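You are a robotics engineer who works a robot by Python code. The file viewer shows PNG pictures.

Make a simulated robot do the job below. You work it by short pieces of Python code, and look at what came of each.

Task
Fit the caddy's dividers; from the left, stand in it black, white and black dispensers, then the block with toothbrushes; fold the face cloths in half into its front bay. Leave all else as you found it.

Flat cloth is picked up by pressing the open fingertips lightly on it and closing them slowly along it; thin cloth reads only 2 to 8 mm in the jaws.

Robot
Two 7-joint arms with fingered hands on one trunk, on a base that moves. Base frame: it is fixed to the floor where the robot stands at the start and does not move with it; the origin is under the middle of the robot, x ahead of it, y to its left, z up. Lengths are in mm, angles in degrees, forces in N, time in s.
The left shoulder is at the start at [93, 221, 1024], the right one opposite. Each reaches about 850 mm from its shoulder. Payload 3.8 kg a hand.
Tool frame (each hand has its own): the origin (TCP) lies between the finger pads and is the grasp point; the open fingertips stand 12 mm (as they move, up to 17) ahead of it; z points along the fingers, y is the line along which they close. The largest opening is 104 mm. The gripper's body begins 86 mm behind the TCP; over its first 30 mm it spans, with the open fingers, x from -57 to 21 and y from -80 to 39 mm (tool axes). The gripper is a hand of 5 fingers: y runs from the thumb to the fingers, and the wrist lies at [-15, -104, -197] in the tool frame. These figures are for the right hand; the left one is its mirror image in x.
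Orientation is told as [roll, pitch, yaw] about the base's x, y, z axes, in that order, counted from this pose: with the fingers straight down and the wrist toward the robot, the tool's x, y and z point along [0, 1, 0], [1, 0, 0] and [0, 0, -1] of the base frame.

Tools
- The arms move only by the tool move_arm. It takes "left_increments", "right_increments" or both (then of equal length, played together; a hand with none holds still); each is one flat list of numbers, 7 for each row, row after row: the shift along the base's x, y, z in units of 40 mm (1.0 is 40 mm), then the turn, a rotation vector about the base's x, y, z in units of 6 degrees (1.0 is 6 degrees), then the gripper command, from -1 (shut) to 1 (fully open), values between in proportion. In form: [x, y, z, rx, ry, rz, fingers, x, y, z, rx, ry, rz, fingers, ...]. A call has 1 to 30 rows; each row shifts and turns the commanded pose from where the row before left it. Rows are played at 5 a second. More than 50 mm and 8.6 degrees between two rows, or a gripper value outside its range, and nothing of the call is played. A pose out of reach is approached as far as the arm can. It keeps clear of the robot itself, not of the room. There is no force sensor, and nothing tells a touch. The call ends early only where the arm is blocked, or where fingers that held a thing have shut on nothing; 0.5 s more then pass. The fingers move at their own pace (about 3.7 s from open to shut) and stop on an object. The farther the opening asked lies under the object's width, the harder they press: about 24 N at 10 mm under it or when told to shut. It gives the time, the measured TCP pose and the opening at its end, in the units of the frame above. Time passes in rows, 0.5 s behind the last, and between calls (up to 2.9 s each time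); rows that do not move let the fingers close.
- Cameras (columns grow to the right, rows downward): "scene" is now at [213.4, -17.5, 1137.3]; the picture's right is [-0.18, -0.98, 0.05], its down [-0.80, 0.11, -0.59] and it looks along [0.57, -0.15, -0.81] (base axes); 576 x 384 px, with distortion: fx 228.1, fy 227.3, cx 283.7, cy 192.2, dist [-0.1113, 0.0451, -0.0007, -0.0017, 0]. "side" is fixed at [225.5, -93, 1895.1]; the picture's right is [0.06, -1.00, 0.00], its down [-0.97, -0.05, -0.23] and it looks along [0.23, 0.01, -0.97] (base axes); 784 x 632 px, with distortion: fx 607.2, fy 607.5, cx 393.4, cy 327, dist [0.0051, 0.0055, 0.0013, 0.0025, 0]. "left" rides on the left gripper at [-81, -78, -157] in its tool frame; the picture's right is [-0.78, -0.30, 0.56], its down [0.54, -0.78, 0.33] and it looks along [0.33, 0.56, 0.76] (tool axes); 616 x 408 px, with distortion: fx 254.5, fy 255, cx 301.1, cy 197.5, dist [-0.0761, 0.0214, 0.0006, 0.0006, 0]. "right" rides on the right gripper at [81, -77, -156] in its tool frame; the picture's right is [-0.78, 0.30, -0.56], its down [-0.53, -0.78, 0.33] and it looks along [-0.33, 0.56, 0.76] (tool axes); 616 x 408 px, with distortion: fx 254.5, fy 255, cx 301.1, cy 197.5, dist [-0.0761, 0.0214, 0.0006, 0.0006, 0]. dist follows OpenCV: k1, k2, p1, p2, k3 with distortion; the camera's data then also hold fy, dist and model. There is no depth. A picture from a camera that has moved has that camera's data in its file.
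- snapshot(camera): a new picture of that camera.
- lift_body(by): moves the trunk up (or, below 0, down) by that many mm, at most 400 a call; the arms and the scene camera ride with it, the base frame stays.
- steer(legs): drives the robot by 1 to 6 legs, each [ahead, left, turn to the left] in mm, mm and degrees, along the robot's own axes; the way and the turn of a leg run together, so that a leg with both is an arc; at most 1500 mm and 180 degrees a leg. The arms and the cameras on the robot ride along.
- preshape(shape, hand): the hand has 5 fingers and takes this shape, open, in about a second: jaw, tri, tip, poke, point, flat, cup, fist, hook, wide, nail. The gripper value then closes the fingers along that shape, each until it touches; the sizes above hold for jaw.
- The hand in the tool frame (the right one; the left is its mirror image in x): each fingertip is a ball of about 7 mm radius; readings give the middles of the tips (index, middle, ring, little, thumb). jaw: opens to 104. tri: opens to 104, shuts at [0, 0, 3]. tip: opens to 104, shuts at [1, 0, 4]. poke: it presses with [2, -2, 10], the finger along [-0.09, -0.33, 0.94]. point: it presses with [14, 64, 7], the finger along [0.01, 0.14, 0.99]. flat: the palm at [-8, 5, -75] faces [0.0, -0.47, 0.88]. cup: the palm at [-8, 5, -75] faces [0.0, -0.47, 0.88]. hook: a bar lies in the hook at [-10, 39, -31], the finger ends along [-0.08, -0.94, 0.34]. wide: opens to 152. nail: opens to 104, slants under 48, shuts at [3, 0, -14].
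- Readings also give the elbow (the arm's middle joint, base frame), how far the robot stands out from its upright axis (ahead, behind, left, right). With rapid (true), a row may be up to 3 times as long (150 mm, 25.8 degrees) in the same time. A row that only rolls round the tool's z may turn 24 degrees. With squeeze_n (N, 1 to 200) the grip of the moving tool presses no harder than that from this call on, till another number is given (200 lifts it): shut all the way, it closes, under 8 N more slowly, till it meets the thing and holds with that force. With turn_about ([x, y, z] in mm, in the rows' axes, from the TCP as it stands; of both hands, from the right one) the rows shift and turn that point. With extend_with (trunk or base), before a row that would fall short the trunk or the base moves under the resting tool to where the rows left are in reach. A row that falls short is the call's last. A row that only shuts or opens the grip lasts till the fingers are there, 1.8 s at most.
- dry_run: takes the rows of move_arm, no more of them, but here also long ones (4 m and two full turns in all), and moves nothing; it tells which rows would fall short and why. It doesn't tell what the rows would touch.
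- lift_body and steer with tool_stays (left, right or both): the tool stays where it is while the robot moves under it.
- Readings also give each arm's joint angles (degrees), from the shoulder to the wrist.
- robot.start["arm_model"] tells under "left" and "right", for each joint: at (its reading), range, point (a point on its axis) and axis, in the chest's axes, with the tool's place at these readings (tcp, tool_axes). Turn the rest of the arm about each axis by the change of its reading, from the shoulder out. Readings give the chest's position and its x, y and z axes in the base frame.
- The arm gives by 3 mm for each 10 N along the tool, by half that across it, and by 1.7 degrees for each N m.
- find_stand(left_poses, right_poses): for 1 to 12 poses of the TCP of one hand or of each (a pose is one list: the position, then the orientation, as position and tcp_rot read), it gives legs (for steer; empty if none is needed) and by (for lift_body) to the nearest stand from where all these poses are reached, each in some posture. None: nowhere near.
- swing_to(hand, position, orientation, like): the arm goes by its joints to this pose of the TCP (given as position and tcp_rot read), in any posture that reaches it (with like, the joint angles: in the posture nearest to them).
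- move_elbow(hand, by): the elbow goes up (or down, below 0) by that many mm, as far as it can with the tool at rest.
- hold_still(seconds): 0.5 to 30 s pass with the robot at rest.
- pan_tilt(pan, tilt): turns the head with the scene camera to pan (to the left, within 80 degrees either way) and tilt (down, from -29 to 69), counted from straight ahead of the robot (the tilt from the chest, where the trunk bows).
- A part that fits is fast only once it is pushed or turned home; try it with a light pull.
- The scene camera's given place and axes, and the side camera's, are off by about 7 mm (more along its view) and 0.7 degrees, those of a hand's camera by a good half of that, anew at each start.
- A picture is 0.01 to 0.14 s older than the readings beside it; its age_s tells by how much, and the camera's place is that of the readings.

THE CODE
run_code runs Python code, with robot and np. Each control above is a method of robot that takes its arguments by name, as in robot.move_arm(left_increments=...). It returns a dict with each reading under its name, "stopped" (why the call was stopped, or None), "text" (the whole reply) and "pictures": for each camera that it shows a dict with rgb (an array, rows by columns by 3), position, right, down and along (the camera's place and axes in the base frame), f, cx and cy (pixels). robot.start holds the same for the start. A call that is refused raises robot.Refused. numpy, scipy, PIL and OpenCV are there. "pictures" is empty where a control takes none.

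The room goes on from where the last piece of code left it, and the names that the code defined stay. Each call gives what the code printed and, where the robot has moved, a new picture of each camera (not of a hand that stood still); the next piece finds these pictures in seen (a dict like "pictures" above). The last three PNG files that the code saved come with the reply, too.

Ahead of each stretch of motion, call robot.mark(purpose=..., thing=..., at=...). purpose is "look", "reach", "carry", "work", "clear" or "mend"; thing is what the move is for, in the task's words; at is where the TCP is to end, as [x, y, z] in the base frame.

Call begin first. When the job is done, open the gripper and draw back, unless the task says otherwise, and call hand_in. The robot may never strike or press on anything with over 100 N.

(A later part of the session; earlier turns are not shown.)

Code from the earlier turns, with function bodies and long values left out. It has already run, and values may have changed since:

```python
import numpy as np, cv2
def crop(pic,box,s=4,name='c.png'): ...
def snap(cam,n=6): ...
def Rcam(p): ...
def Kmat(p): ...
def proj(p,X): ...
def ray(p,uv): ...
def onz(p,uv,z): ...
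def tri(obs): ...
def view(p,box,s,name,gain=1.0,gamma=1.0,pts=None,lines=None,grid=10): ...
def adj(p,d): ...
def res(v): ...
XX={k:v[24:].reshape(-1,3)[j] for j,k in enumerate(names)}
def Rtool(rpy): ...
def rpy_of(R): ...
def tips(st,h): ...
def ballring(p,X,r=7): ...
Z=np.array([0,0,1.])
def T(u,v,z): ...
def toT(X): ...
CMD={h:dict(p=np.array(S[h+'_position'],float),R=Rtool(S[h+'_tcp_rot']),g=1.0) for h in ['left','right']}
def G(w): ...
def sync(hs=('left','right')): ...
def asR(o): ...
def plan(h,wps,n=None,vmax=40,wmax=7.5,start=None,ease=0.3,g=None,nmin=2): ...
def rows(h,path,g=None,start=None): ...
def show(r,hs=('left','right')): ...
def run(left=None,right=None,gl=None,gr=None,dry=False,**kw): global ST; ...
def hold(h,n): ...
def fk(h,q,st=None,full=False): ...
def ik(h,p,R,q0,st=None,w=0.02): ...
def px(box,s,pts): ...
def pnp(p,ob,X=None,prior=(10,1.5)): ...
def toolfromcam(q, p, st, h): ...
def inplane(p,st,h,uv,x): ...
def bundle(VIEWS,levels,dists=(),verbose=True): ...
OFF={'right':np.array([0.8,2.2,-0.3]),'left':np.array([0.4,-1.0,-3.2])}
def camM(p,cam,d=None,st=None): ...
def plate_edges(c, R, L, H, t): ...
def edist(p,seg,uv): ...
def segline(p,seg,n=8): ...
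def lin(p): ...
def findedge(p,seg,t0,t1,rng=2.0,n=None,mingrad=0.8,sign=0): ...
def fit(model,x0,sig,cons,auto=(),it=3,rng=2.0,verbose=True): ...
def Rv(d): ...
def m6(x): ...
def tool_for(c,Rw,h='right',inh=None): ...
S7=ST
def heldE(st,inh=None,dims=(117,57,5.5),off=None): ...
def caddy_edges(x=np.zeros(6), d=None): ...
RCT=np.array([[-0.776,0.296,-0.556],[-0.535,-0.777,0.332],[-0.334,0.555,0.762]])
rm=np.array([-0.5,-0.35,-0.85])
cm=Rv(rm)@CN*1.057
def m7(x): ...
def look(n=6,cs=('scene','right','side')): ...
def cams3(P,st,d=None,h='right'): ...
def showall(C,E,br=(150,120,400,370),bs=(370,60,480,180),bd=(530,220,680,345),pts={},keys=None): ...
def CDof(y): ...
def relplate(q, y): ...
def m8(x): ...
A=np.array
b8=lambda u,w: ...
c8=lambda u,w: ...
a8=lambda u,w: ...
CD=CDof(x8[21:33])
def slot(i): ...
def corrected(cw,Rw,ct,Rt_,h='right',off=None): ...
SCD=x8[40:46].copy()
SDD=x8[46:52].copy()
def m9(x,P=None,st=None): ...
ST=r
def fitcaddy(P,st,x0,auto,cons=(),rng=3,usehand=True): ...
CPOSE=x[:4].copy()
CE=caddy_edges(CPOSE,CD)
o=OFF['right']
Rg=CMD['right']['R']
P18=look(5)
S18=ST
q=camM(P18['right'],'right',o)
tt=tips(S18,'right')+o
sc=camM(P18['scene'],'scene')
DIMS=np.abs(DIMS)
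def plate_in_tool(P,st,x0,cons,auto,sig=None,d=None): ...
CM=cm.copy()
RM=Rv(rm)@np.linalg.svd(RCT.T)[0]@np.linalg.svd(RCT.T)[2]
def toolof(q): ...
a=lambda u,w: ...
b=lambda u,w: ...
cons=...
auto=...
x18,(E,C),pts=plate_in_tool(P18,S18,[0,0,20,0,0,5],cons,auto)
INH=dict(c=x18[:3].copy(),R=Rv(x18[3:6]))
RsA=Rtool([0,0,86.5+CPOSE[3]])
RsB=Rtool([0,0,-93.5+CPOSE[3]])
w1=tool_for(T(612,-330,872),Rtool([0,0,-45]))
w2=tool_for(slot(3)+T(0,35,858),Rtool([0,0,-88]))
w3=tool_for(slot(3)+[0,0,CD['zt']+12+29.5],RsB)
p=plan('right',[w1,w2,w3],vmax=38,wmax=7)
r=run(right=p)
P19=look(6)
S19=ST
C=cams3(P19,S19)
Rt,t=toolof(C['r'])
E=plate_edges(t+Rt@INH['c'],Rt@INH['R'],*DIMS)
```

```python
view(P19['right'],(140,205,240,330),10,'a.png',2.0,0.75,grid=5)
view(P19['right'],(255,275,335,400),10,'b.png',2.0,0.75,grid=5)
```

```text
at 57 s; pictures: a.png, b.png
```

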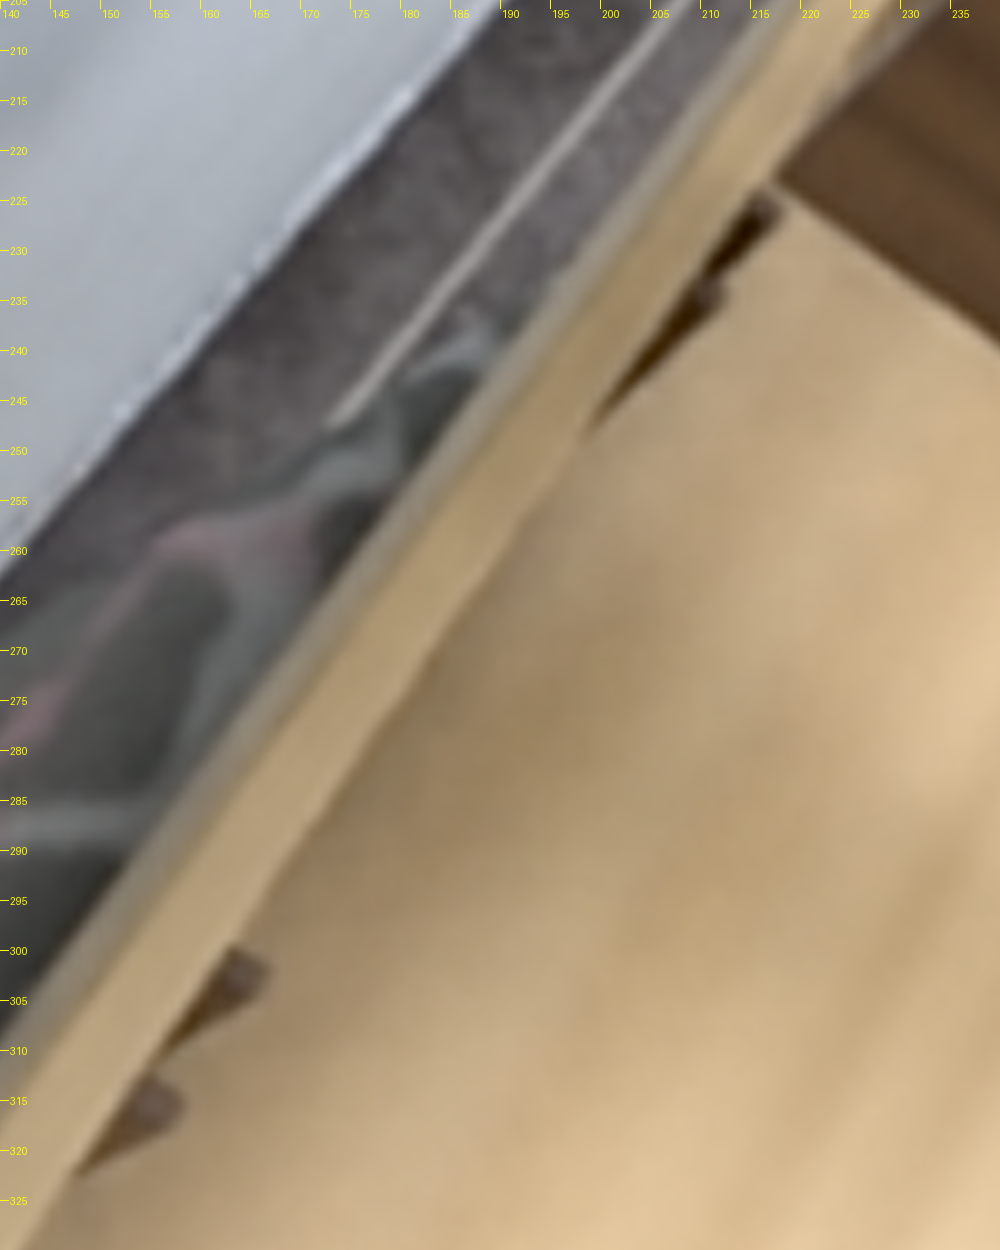

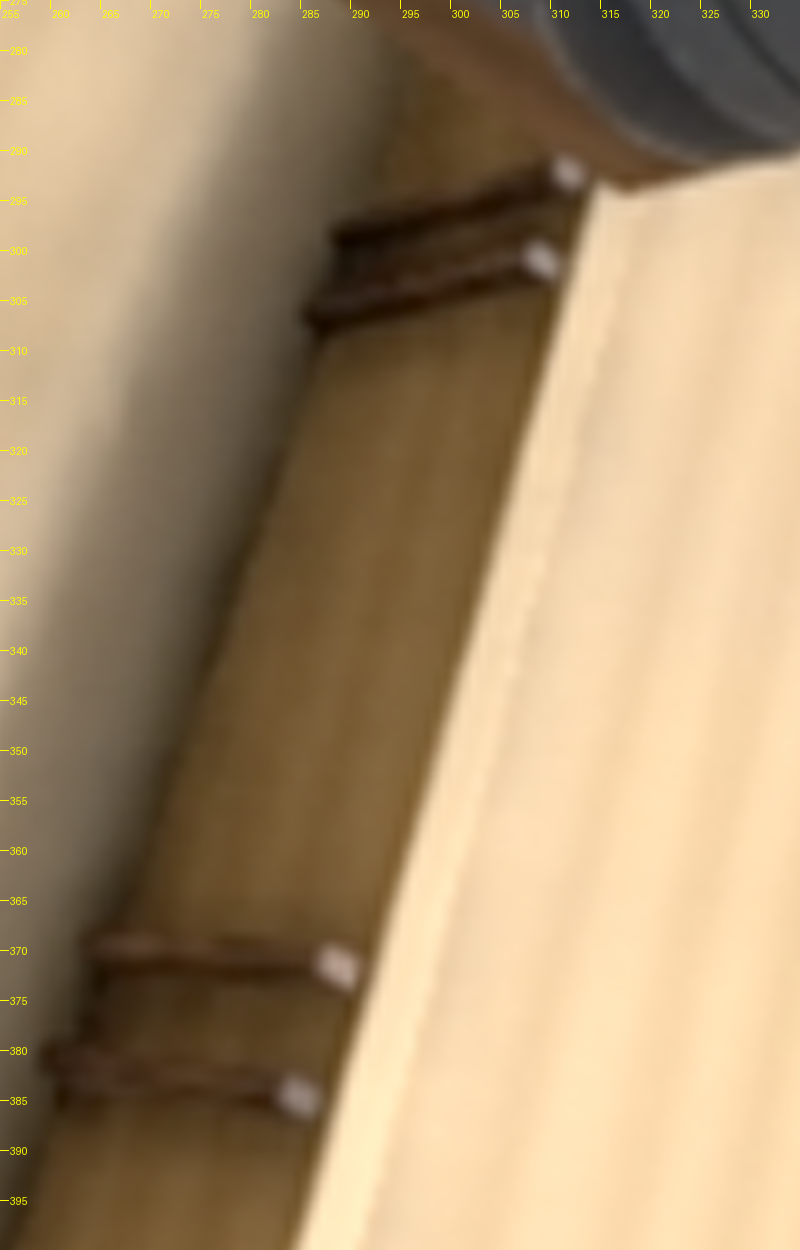

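```python
def mk(P,st):
    def m(x):
        q=camM(P['right'],'right',x[6:12],st); Rt,t=toolof(q)
        E=plate_edges(t+Rt@x[:3],Rt@Rv(x[3:6]),*DIMS)
        d=dict(CD); d['vs']=list(A(CD['vs'])+x[18:21]); d['rz']=CD['rz']+x[21]
        E.update(caddy_edges(CPOSE+np.r_[x[22:24],0,x[24]],d))
        return E,dict(r=q,s=camM(P['scene'],'scene',x[12:18]),d=camM(P['side'],'side',SDD))
    return m
def report(m,x,i):
    E,C=m(x); Rt,t=toolof(C['r']); cw,Rw=t+Rt@x[:3],Rt@Rv(x[3:6])
    M=(E['ribM%da'%i][0]+E['ribM%db'%i][0])/2; B=(E['ribB%da'%i][0]+E['ribB%db'%i][0])/2
    ax=(B-M)/np.linalg.norm(B-M); nn=np.cross(Z,ax); mid=(B+M)/2
    for j in (0,1):
        p_=(E['bot_f'][j]+E['bot_b'][j])/2-mid; print('corner',j,'along %.2f left %.2f over rim %.2f'%(p_@ax,p_@nn,p_[2]+mid[2]-CD['zt']))
    yaw=np.degrees(np.arctan2(ax[1],ax[0])); print('plate rpy',rpy_of(Rw).round(2).tolist(),'slot yaw',round(yaw,2),'inh',x[:6].round(2).tolist(),'arm',x[6:12].round(2).tolist(),'cad',x[18:].round(2).tolist())
    return E,C,cw,Rw,mid*[1,1,0],yaw
ribs=[('B3b',(216.4,225.3)),('B3a',(210.6,234.0)),('B2b',(164.4,301.9)),('B2a',(155.8,315.2)),('M3b',(311.8,292.3)),('M3a',(309.1,301.0)),('M2b',(288.7,371.7)),('M2a',(284.8,384.6))]
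cons=[('r',('rib'+e,0),A(uv)) for e,uv in ribs]*3+[('r',('bot_f',1),A((317.3,294.6))),('r',('bot_f',0),A((216.8,222.9))),('r',('back_out',1),A((150+469/4.808,130+187/4.808))),('d',('top_b',0),A((560+843/6.5625,220+229/6.5625))),('d',('top_b',1),A((560+838/6.5625,220+645/6.5625)))]
autoP=[('r','bot_f',0.02,0.52),('r','top_b',0.03,0.38),('r','near_b',0.1,0.9),('r','far_f',0.72,0.93),('s','bot_f',0.05,0.35),('s','bot_f',0.45,0.92),('s','near_f',0.1,0.85),('s','far_f',0.08,0.5),('s','top_b',0.02,0.12)]
autoC=[('r','back_in',0.38,0.45),('r','back_in',0.55,0.67),('r','back_in',0.85,0.97),('r','back_out',0.35,0.97),('r','mid_b',0.45,0.7),('r','mid_f',0.45,0.7),('r','right_out',0.02,0.25),('r','right_in',0.02,0.25),('r','right_in',0.87,0.97),
 ('s','right_out',0.5,0.9),('s','left_out',0.1,0.9),('s','back_out',0.35,0.7),('s','back_out',0.02,0.15),('d','left_out',0.05,0.95),('d','left_in',0.05,0.95),('d','mid_b',0.02,0.18),('d','mid_b',0.3,0.6),('d','back_out',0.02,0.4),('d','right_out',0.35,0.9)]
SG=[1.5]*3+[1]*3+[4]*3+[.7]*3+[2]*3+[.3]*3+[.6]*3+[1,1,1,.2]
m=mk(P19,S19); x19,sd,pts=fit(m,np.r_[x18[:6],OFF['right'],0,0,0,SCD,np.zeros(7)],SG,cons,autoP+autoC,it=3,rng=1.6)
E,C,cw,Rw,smid,syaw=report(m,x19,3); print(sd[:12].round(2).tolist())
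showall(C,E,br=(150,150,410,400),bs=(425,85,515,165),bd=(560,220,720,350),keys=['near','far_f','bot_f','top_b','ribB3','ribM3','ribM2','ribB2','back_in','mid_b'],pts=pts)
```

```text
r/bot_f n16 0.01±0.12; r/top_b n14 0.01±0.14; r/near_b n9 -0.27±0.59; r/far_f n2 0.08±0.08; s/bot_f n2 -0.24±0.06; s/near_f n4 0.11±0.03; s/far_f n3 -0.31±0.19; s/top_b n2 -0.07±0.04; r/back_in n9 -0.02±0.08; r/back_in n11 -0.12±0.36; r/back_in n6 0.00±0.08; r/back_out n59 0.33±0.47; r/mid_b n22 0.11±0.05; r/mid_f n22 -0.10±0.13; r/right_out n12 -0.11±0.25; r/right_in n14 0.02±0.27; s/right_out n13 0.01±0.05; s/left_out n20 0.10±0.17; s/back_out n7 0.51±0.45; s/back_out n3 -0.65±0.05; d/left_out n33 -0.01±0.12; d/left_in n32 0.11±0.14; d/mid_b n6 -0.00±0.08; d/mid_b n11 -0.01±0.11; d/back_out n15 -0.01±0.26; d/right_out n12 -0.11±0.31
corner 0 along 60.05 left -2.33 over rim 10.90
corner 1 along -56.31 left -1.45 over rim 11.38
plate rpy [-0.24, -0.43, -92.9] slot yaw -2.47 inh [0.17, -1.51, 12.08, 7.52, -0.51, 5.53] arm [6.83, -3.35, -5.27, 0.23, -0.34, -0.16] cad [0.0, 0.07, 0.01, -0.93, -0.0, 0.04, 0.01]
[0.24, 0.37, 0.76, 0.32, 0.42, 0.28, 0.39, 0.65, 0.38, 0.25, 0.3, 0.12]
at 57 s; pictures: a.png, b.png, c.png
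```

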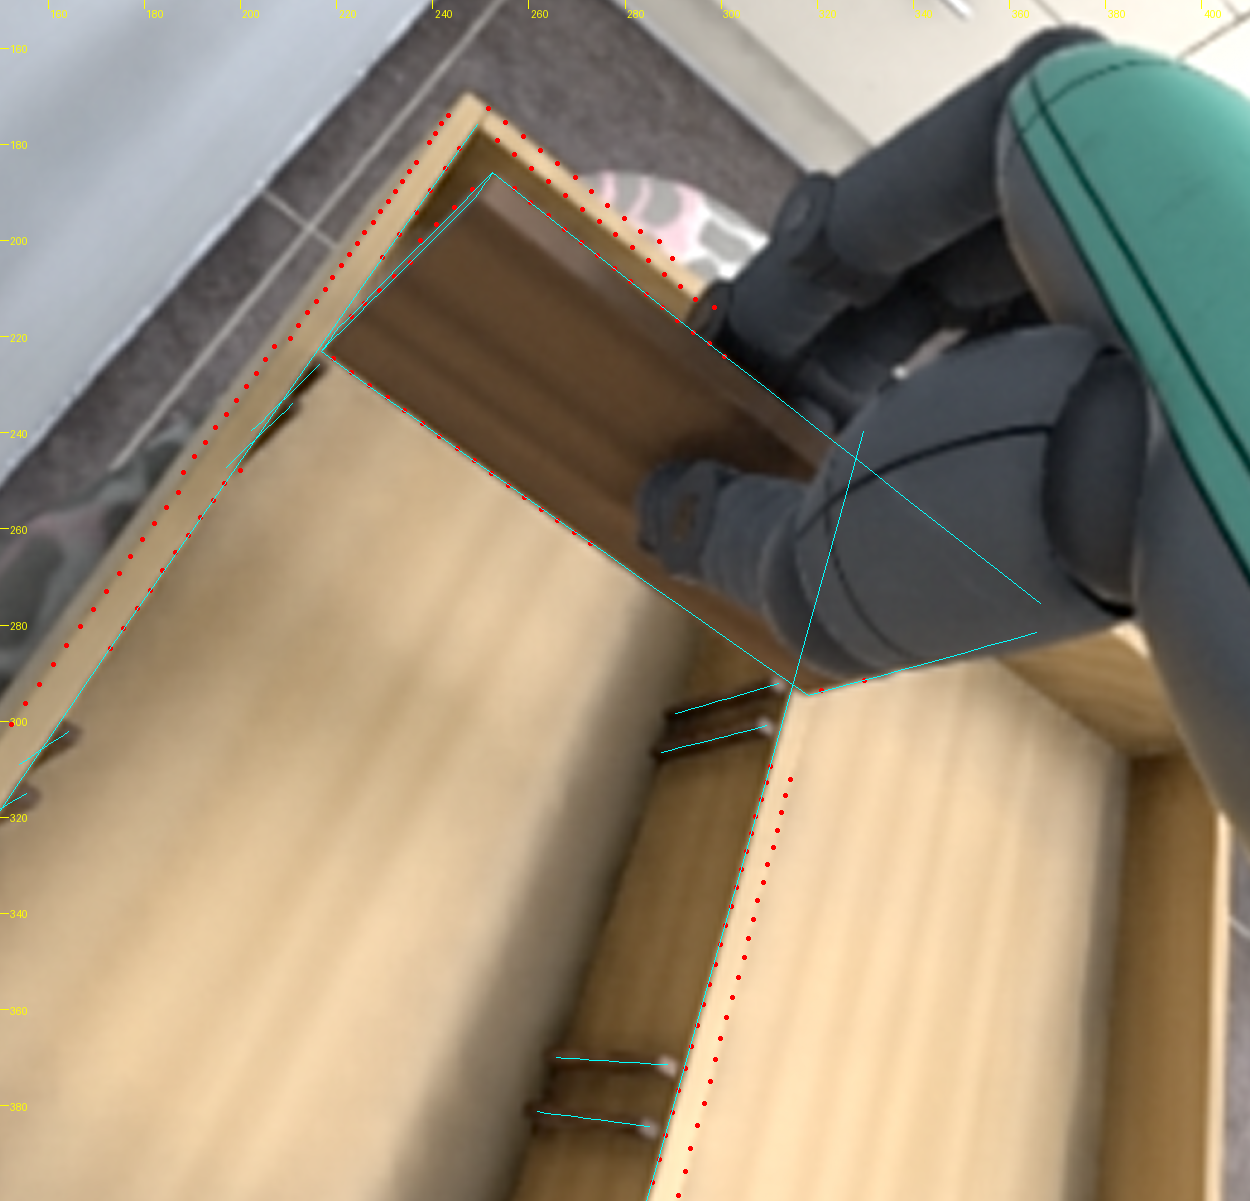

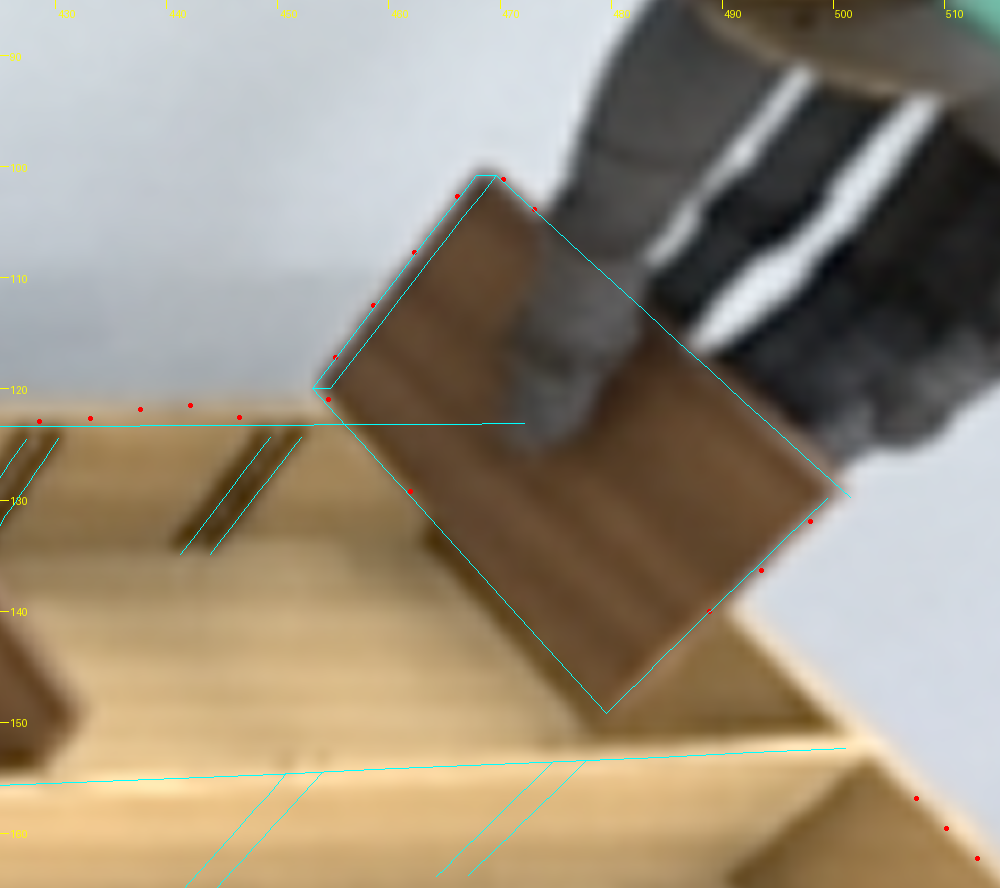

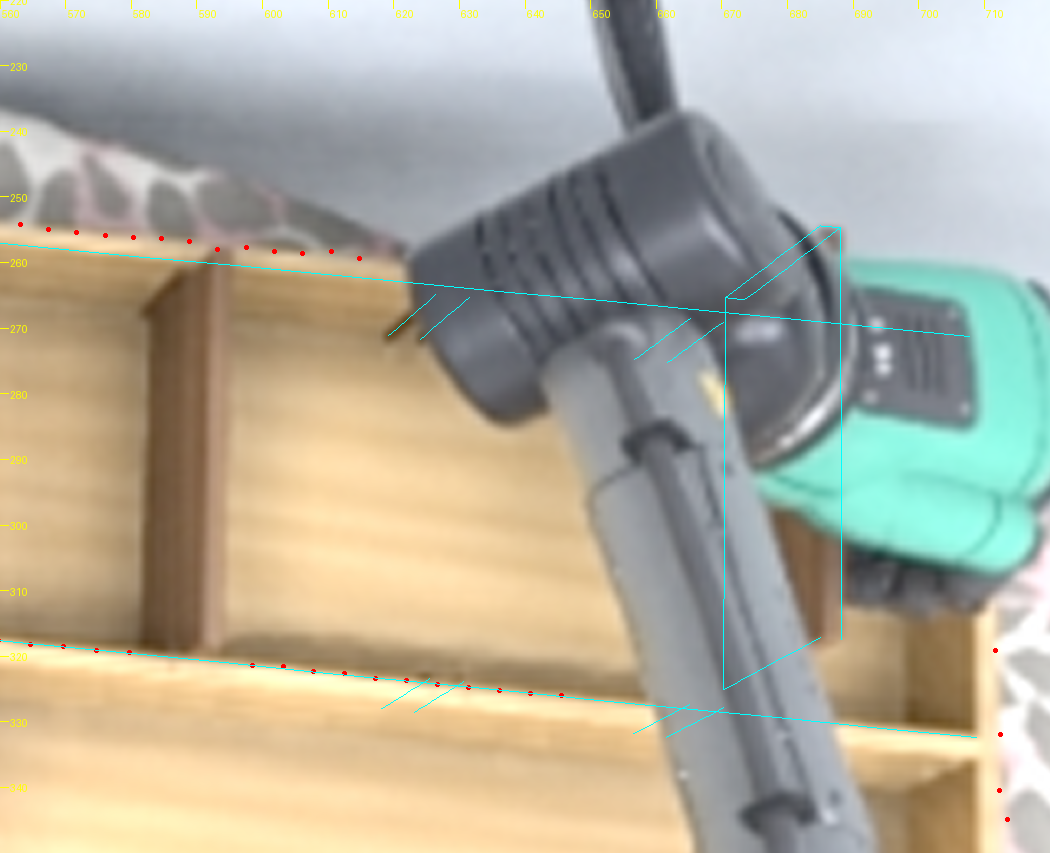

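```python
OFF['right']=x19[6:9].copy()
w=corrected(cw,Rw,smid+[0,0,CD['zt']+2+DIMS[1]/2],Rtool([0,0,syaw-90]))
r=run(right=plan('right',[w],n=4))
P20=look(5); S20=ST
SG2=[.4]*3+[.25]*3+[1]*3+[.25]*3+[1]*3+[.2]*3+[.1]*3+[.2,.3,.3,.05]
m=mk(P20,S20); x20,sd,pts=fit(m,x19,SG2,[],autoP+autoC,it=3,rng=1.6,verbose=False)
E,C,cw,Rw,smid,syaw=report(m,x20,3)
L=[segline(C['r'],e,12) for k,e in E.items() if any(k.startswith(z) for z in ['bot_f','near_bot','far_bot','ribM3','ribB3','back_in','mid_b'])]
view(C['r'],(190,195,250,250),14,'a.png',2.0,0.75,grid=5,lines=L)
view(C['r'],(285,270,345,320),14,'b.png',2.0,0.75,grid=5,lines=L)
```

```text
t 57.6 stopped None base [1.1, 1.5, -0.1] chest [55.4, -0.1, 1035.3]
right [563.9, -585.0, 843.2] [-0.4, -7.6, -86.6] w 0.3 err [ 0.7 -0.4  0.1] q [-26.9, 122.4, 23.2, 82.1, 71.8, -77.7, 105.8] elb [227.9, -461.0, 1125.0]
corner 0 along 57.80 left -0.07 over rim 1.35
corner 1 along -58.56 left -0.60 over rim 2.45
plate rpy [-0.54, -0.19, -92.21] slot yaw -2.47 inh [-0.0, -1.56, 11.9, 7.47, -0.45, 5.42] arm [7.02, -3.69, -5.82, 0.09, 0.06, -0.1] cad [0.0, 0.07, 0.01, -0.93, 0.0, 0.05, 0.01]
at 58 s; pictures: scene, right, side, a.png, b.png
```

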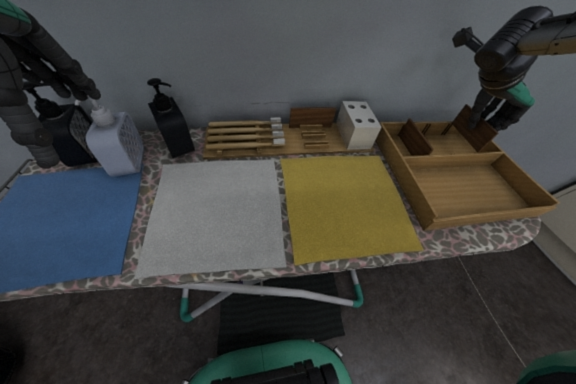

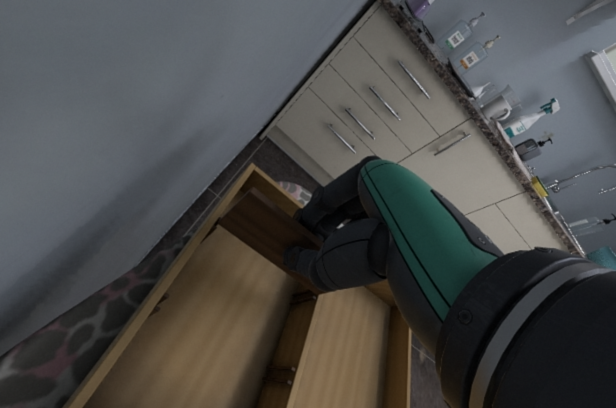

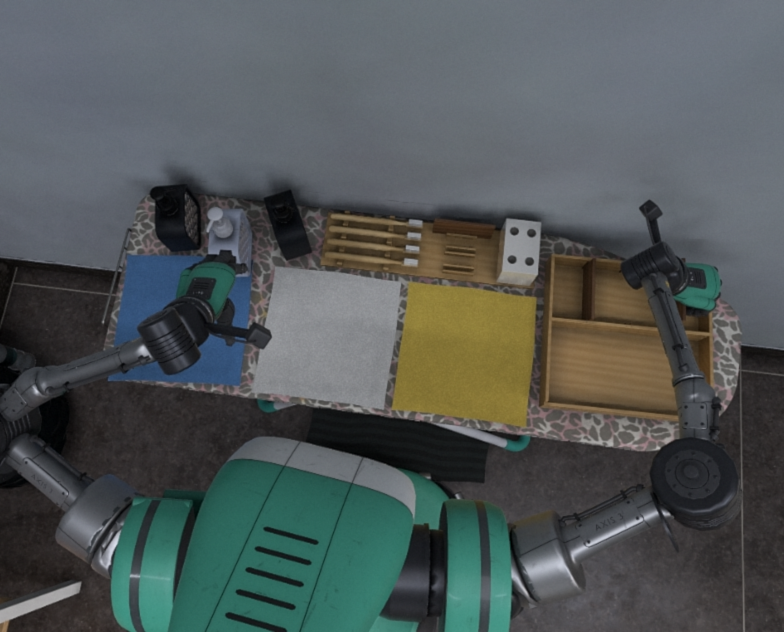

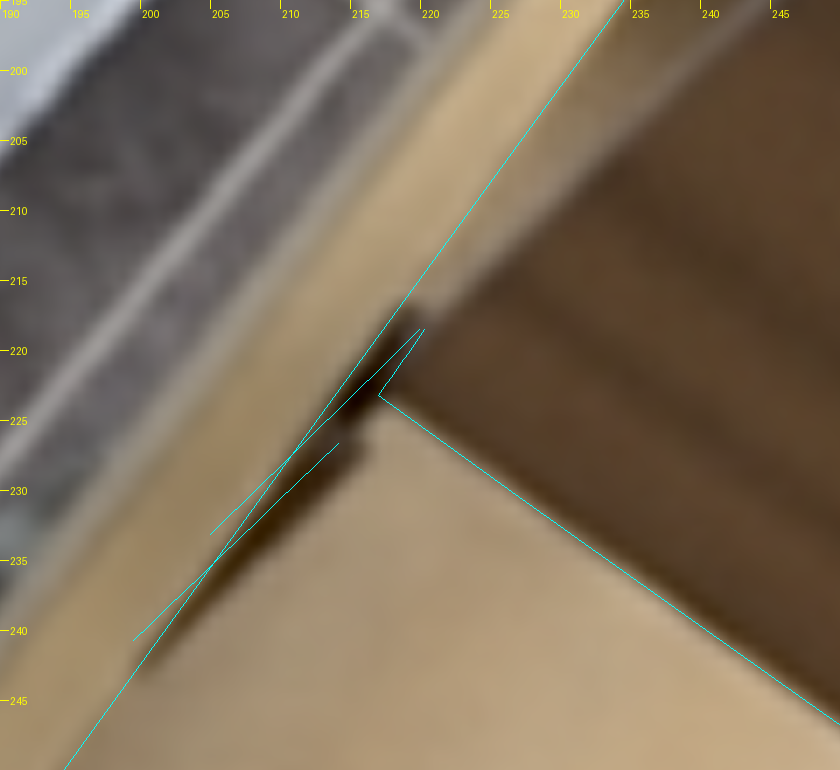

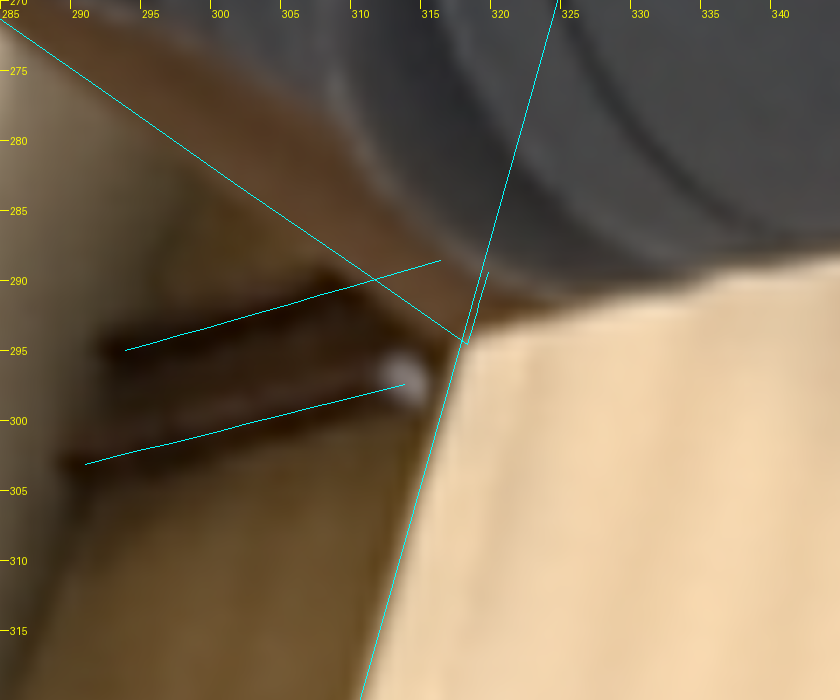

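```python
robot.mark(purpose='work',thing='divider into the right slot',at=list(CMD['right']['p']-[0,0,44]))
w=corrected(cw,Rw,smid+[0,0,CD['zt']+1+DIMS[1]/2],Rtool([0,0,syaw-90]))
r=run(right=plan('right',[(w[0]-[0,0,1],w[1]),(w[0]-[0,0,11],w[1])],n=5))
P21=look(3); S21=ST
m=mk(P21,S21); x21,sd,pts=fit(m,x20,[1.5]*3+[1]*3+SG2[6:],[],autoP+autoC,it=3,rng=2,verbose=False)
E,C,cw,Rw,smid,syaw=report(m,x21,3)
ok=np.abs(x21[:3]-x20[:3]).max()<1.2 and np.abs(x21[3:6]-x20[3:6]).max()<1.2 and abs(r['right_position'][2]-CMD['right']['p'][2])<1.3
print(ok)
if ok:
    r=run(right=plan('right',[(CMD['right']['p']-[0,0,34],None)],n=6)); print(r['right_fingertips'])
    P22=look(3); S22=ST
    m=mk(P22,S22); x22,sd,pts=fit(m,x21,[1.5]*3+[1]*3+SG2[6:],[],autoP+autoC,it=3,rng=2,verbose=False)
    E,C,cw,Rw,smid,syaw=report(m,x22,3)
view(C['r'],(180,130,380,340),5,'a.png',2.4,0.7,grid=10)
```

```text
t 59.1 stopped None base [1.1, 1.5, -0.1] chest [55.3, 0.0, 1035.3]
right [563.5, -584.6, 831.2] [0.2, -7.2, -86.7] w 0.3 err [ 0.4 -0.2  0. ] q [-27.9, 121.9, 23.0, 82.5, 71.3, -76.4, 107.1] elb [229.1, -463.0, 1121.0]
corner 0 along 58.27 left 2.32 over rim -6.93
corner 1 along -58.05 left 0.55 over rim -9.75
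plate rpy [1.39, -0.4, -91.59] slot yaw -2.45 inh [0.14, -2.45, 10.31, 6.74, 0.61, 4.76] arm [6.88, -3.33, -5.62, 0.12, -0.27, -0.18] cad [0.0, 0.07, 0.01, -0.93, 0.05, -0.01, 0.03]
False
at 59 s; pictures: scene, right, side, a.png
```

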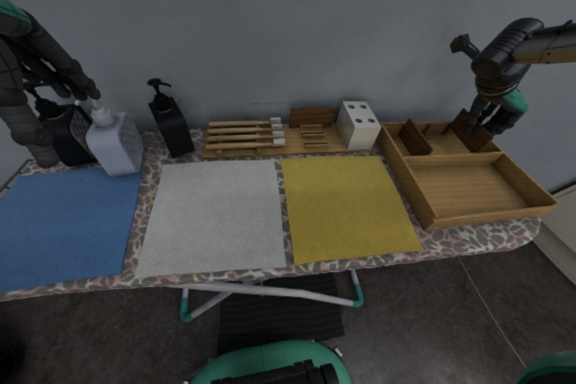

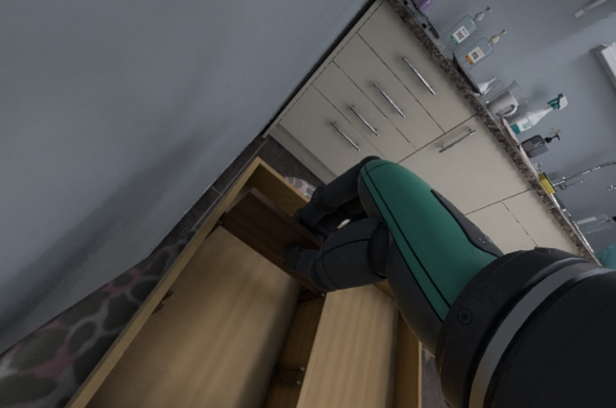

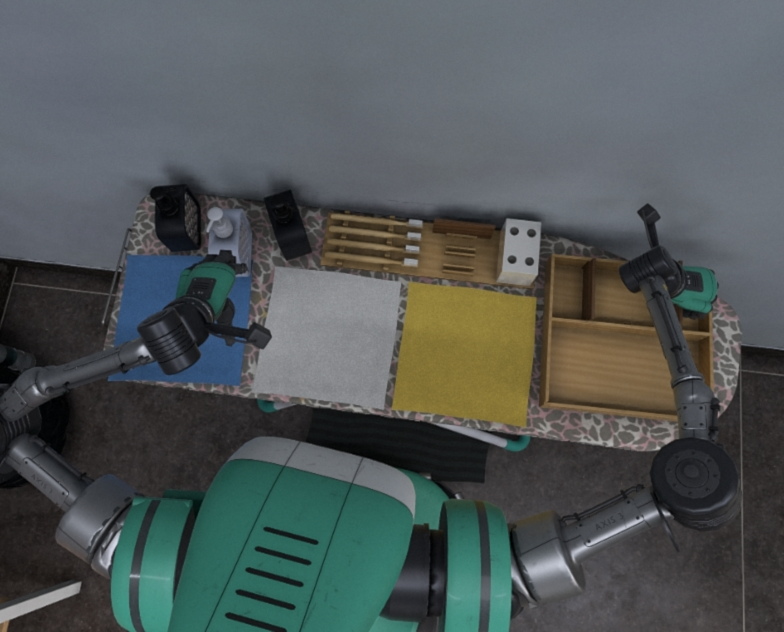

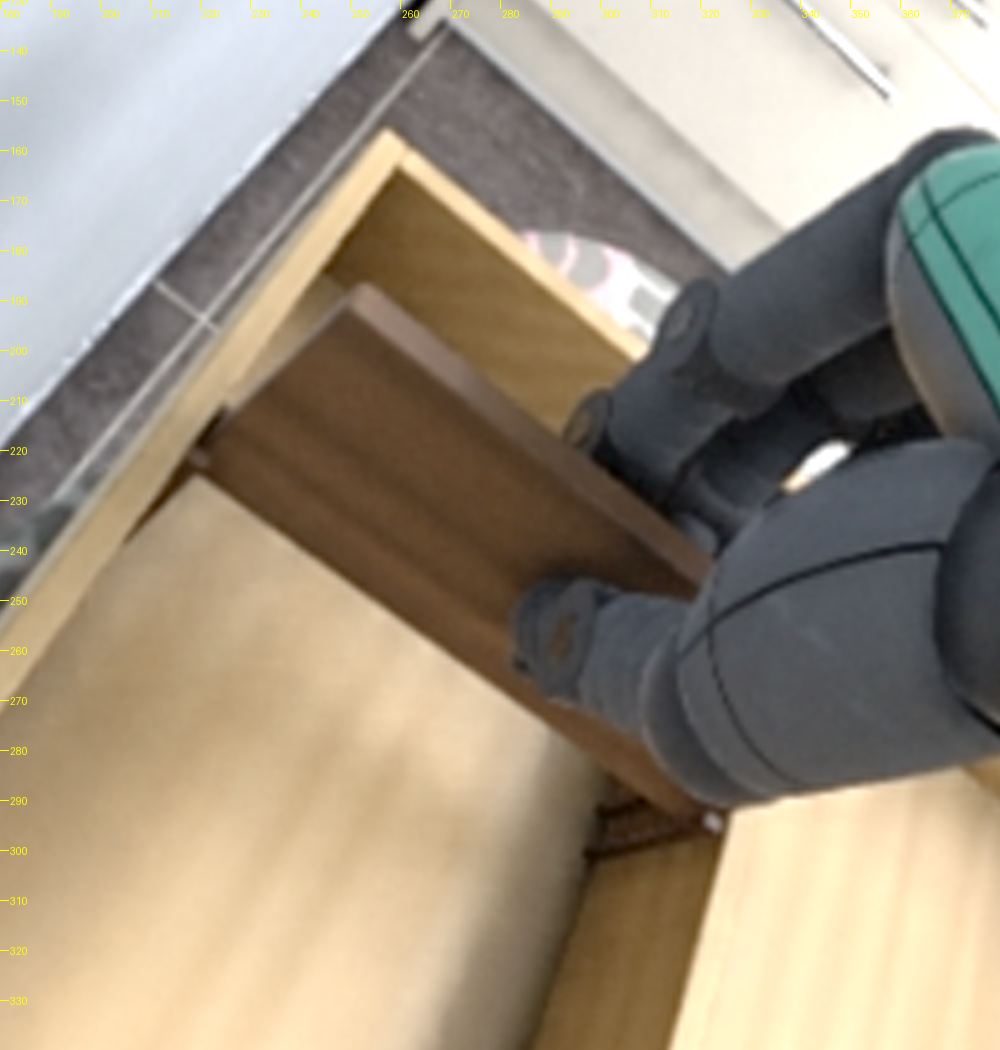

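```python
r=run(right=plan('right',[(CMD['right']['p']-[0,0,35],None)],n=6)); print(r['right_fingertips'])
P22=look(3); S22=ST
m=mk(P22,S22); x22,sd,pts=fit(m,x20,[1.]*3+[.5]*3+SG2[6:],[],[z for z in autoP if z[1]!='far_f' and z[1]!='near_b']+autoC,it=3,rng=2,verbose=False)
E,C,cw,Rw,smid,syaw=report(m,x22,3)
view(C['r'],(180,130,380,340),5,'a.png',2.6,0.7,grid=10)
sc=camM(P22['scene'],'scene'); sdc=camM(P22['side'],'side')
view(sc,(275,90,365,160),12,'b.png',2.2,0.7,grid=5)
view(sdc,(415,200,525,290),10,'c.png',2.2,0.7,grid=5)
```

```text
t 60.5 stopped None base [1.1, 1.5, -0.1] chest [54.3, 1.0, 1035.7]
right [563.7, -584.4, 800.9] [0.4, -7.4, -86.8] w 0.1 err [0.6 0.  4.7] q [-32.6, 122.5, 23.1, 81.9, 70.5, -73.3, 110.3] elb [238.0, -461.0, 1111.8]
[[7.3, 7.6, 3.4], [-10.2, 7.2, 4.2], [-27.3, 6.4, -0.4], [-42.0, 6.8, -12.7], [-0.2, -8.7, 2.6]]
corner 0 along 59.34 left 1.21 over rim -39.14
corner 1 along -57.02 left 0.76 over rim -40.60
plate rpy [0.72, -0.04, -92.23] slot yaw -2.45 inh [1.0, -1.61, 11.01, 7.3, -0.18, 5.38] arm [7.0, -3.48, -6.09, 0.08, -0.18, -0.17] cad [0.0, 0.07, 0.01, -0.93, 0.03, 0.02, 0.03]
at 60 s; pictures: scene, right, side, a.png, b.png, c.png
```

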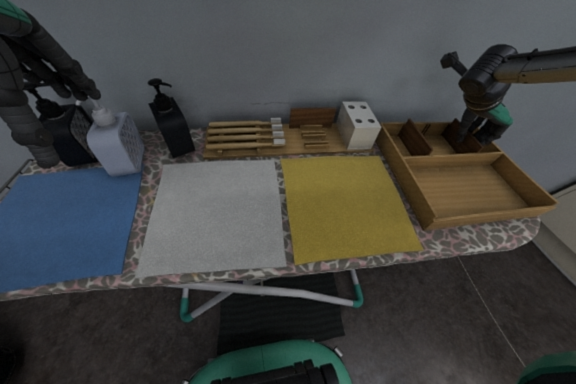

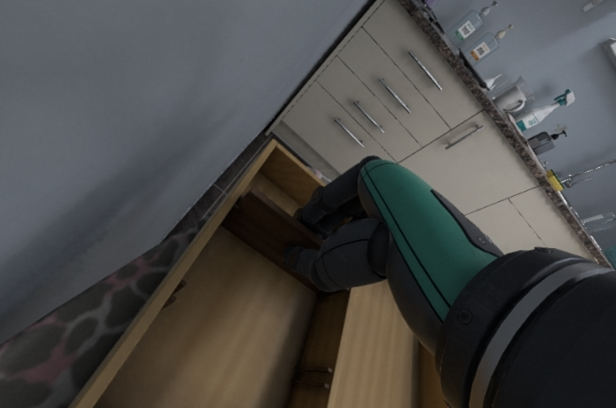

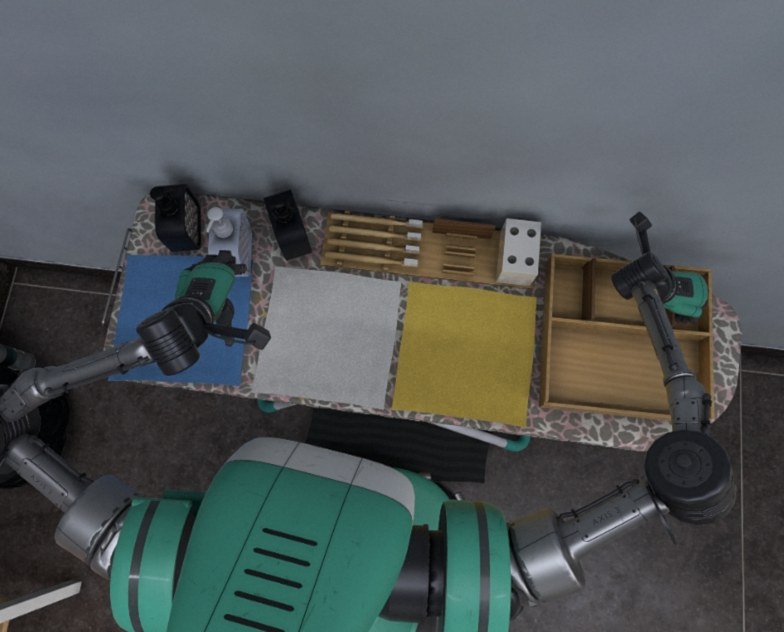

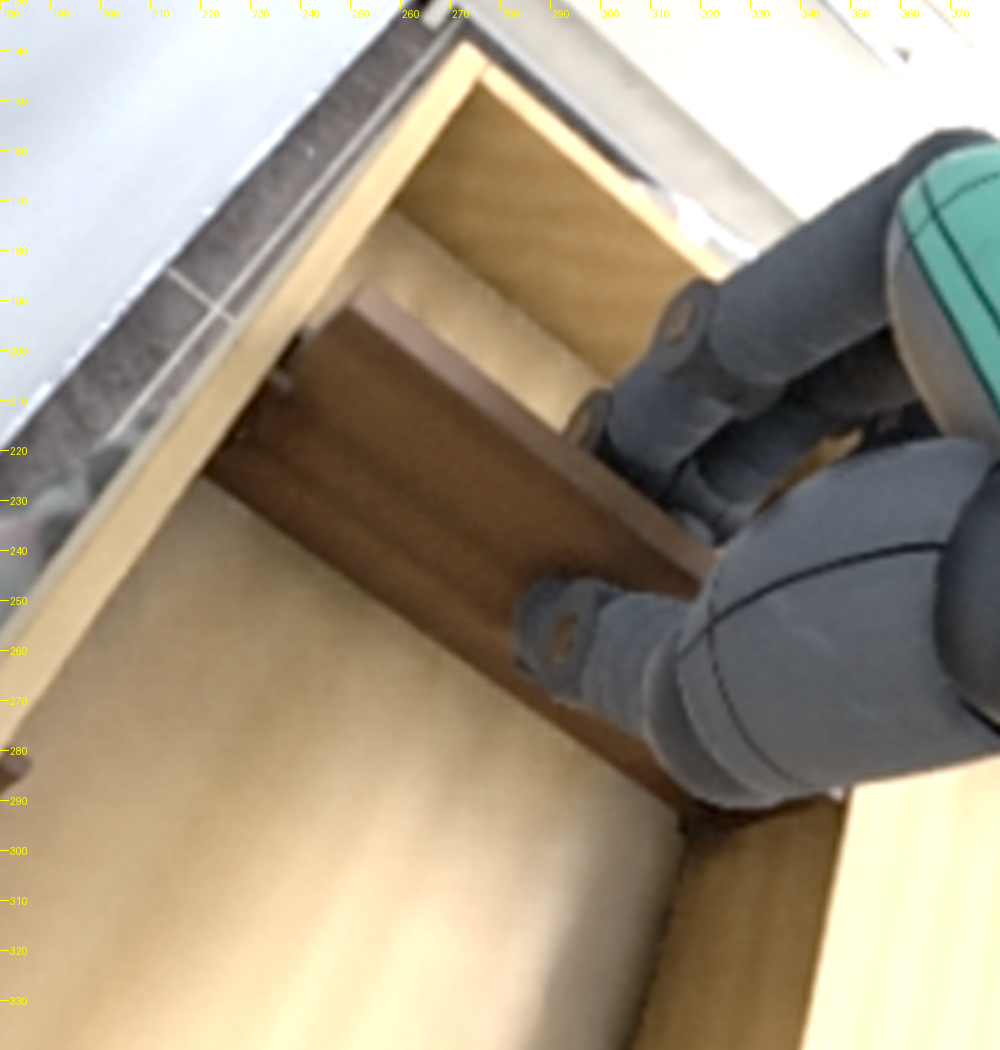

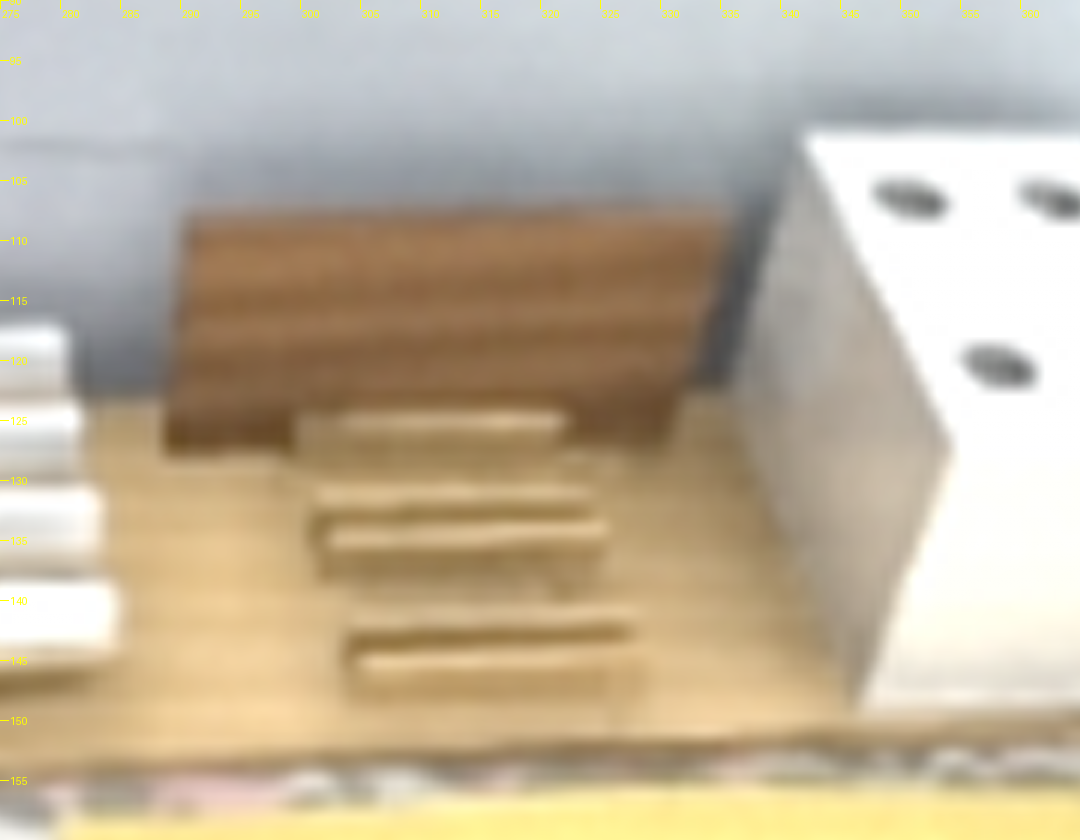

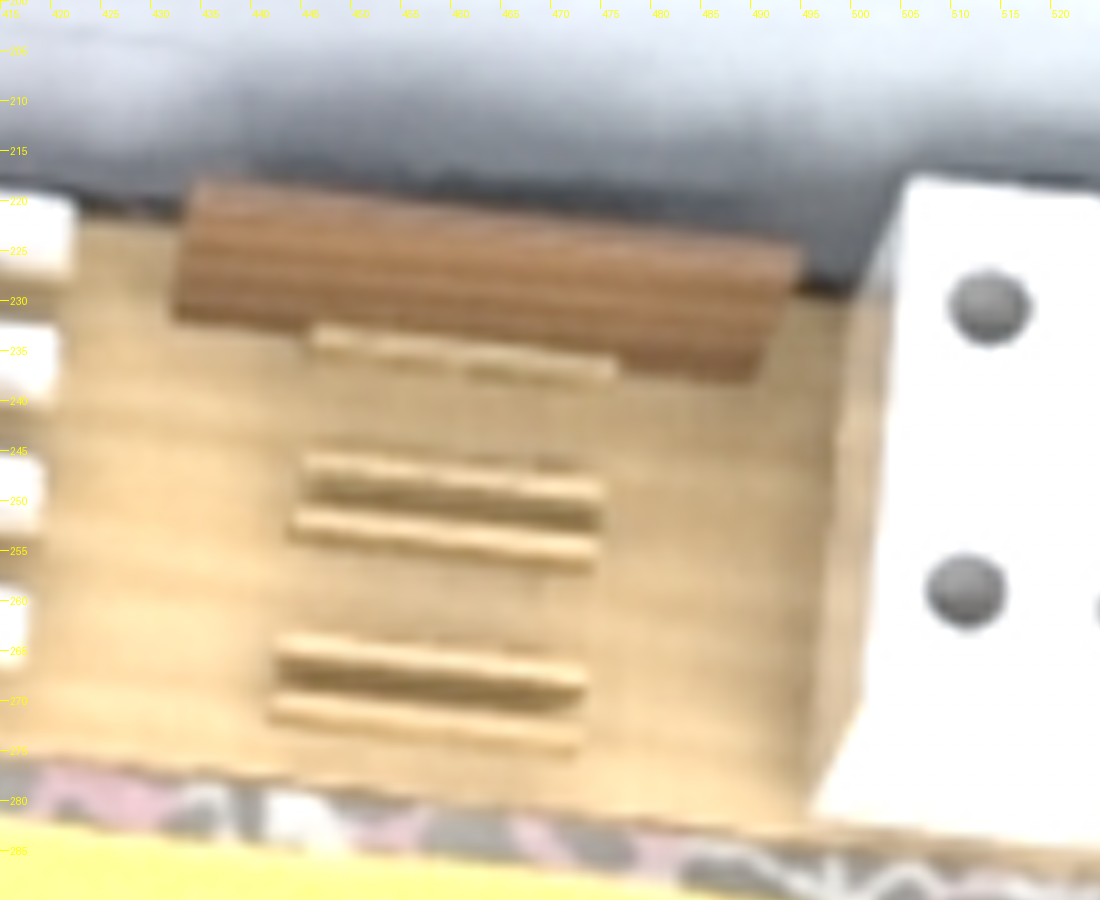

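```python
robot.mark(purpose='clear',thing='divider',at=list(CMD['right']['p']+[0,0,60]))
c=CMD['right']['p'].copy(); Rg=CMD['right']['R']
r=run(right=[(c+[0,0,3],Rg),(c+[0,0,5],Rg),(c+[0,0,5],Rg),(c+[0,0,6],Rg)],gr=G(18))
print(r['right_fingertips'])
o=np.array([3.5,-1.5,-6.]); OFF['right']=o
robot.mark(purpose='reach',thing='third divider',at=list(T(695,-159,797)-o))
c=CMD['right']['p'].copy()
p=plan('right',[(c+[0,0,32],None),(T(612,-470,880)-o,(0,-10,-72)),(T(640,-270,885)-o,(0,-22,-22)),(T(680,-170,858)-o,(0,-29,-4)),(T(697.5,-159,824)-o,(0,-30,-3.3))],vmax=42,wmax=7.8,ease=0.2); print(len(p))
r=run(right=p)
print(r['right_fingertips'])
P23=look(4); S23=ST
q=camM(P23['right'],'right',o); tt=tips(S23,'right')+o; print(toT(tt))
view(q,(70,110,410,400),4.2,'a.png',2.2,0.75,grid=20,lines=[ballring(q,X) for X in tt[[0,1,4]]],pts=proj(q,[XX[k] for k in['b1','b2','b3','b4','D3l','B_fl','B_fl0','Y_bl','W_br','crackL','B_fr']]))
view(camM(P23['side'],'side'),(400,180,730,350),4,'b.png',2,0.7)
```

```text
t 61.7 stopped None base [1.1, 1.5, -0.1] chest [55.4, -0.1, 1035.6]
right [563.6, -584.9, 802.3] [0.2, -7.2, -86.7] w 14.0 err [ 0.5 -0.5  0.1] q [-32.0, 122.4, 23.0, 82.1, 70.6, -73.7, 109.9] elb [237.1, -462.0, 1112.0]
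[[6.6, 15.3, 3.9], [-10.3, 15.8, 5.3], [-27.6, 16.2, -0.4], [-42.0, 18.0, -12.6], [-0.2, -17.2, 4.1]]
17
t 65.7 stopped None base [1.1, 1.5, -0.1] chest [55.1, -0.1, 1036.3]
right [683.6, -200.1, 830.3] [0.0, -29.8, -3.4] w 18.9 err [ 0.6 -0.3  0.3] q [-42.5, 136.7, 39.8, 109.2, 18.0, -49.4, 113.6] elb [299.1, -408.0, 1120.0]
[[6.6, 15.3, 3.9], [-10.6, 15.5, 4.0], [-26.6, 16.7, 0.1], [-43.1, 18.4, -12.2], [-0.5, -16.4, 2.9]]
[[ 713.3 -152.7  828.5]
 [ 713.6 -169.9  828.5]
 [ 712.7 -185.9  832.5]
 [ 708.1 -202.4  844. ]
 [ 685.3 -159.8  813.6]]
at 66 s; pictures: scene, right, side, a.png, b.png
```

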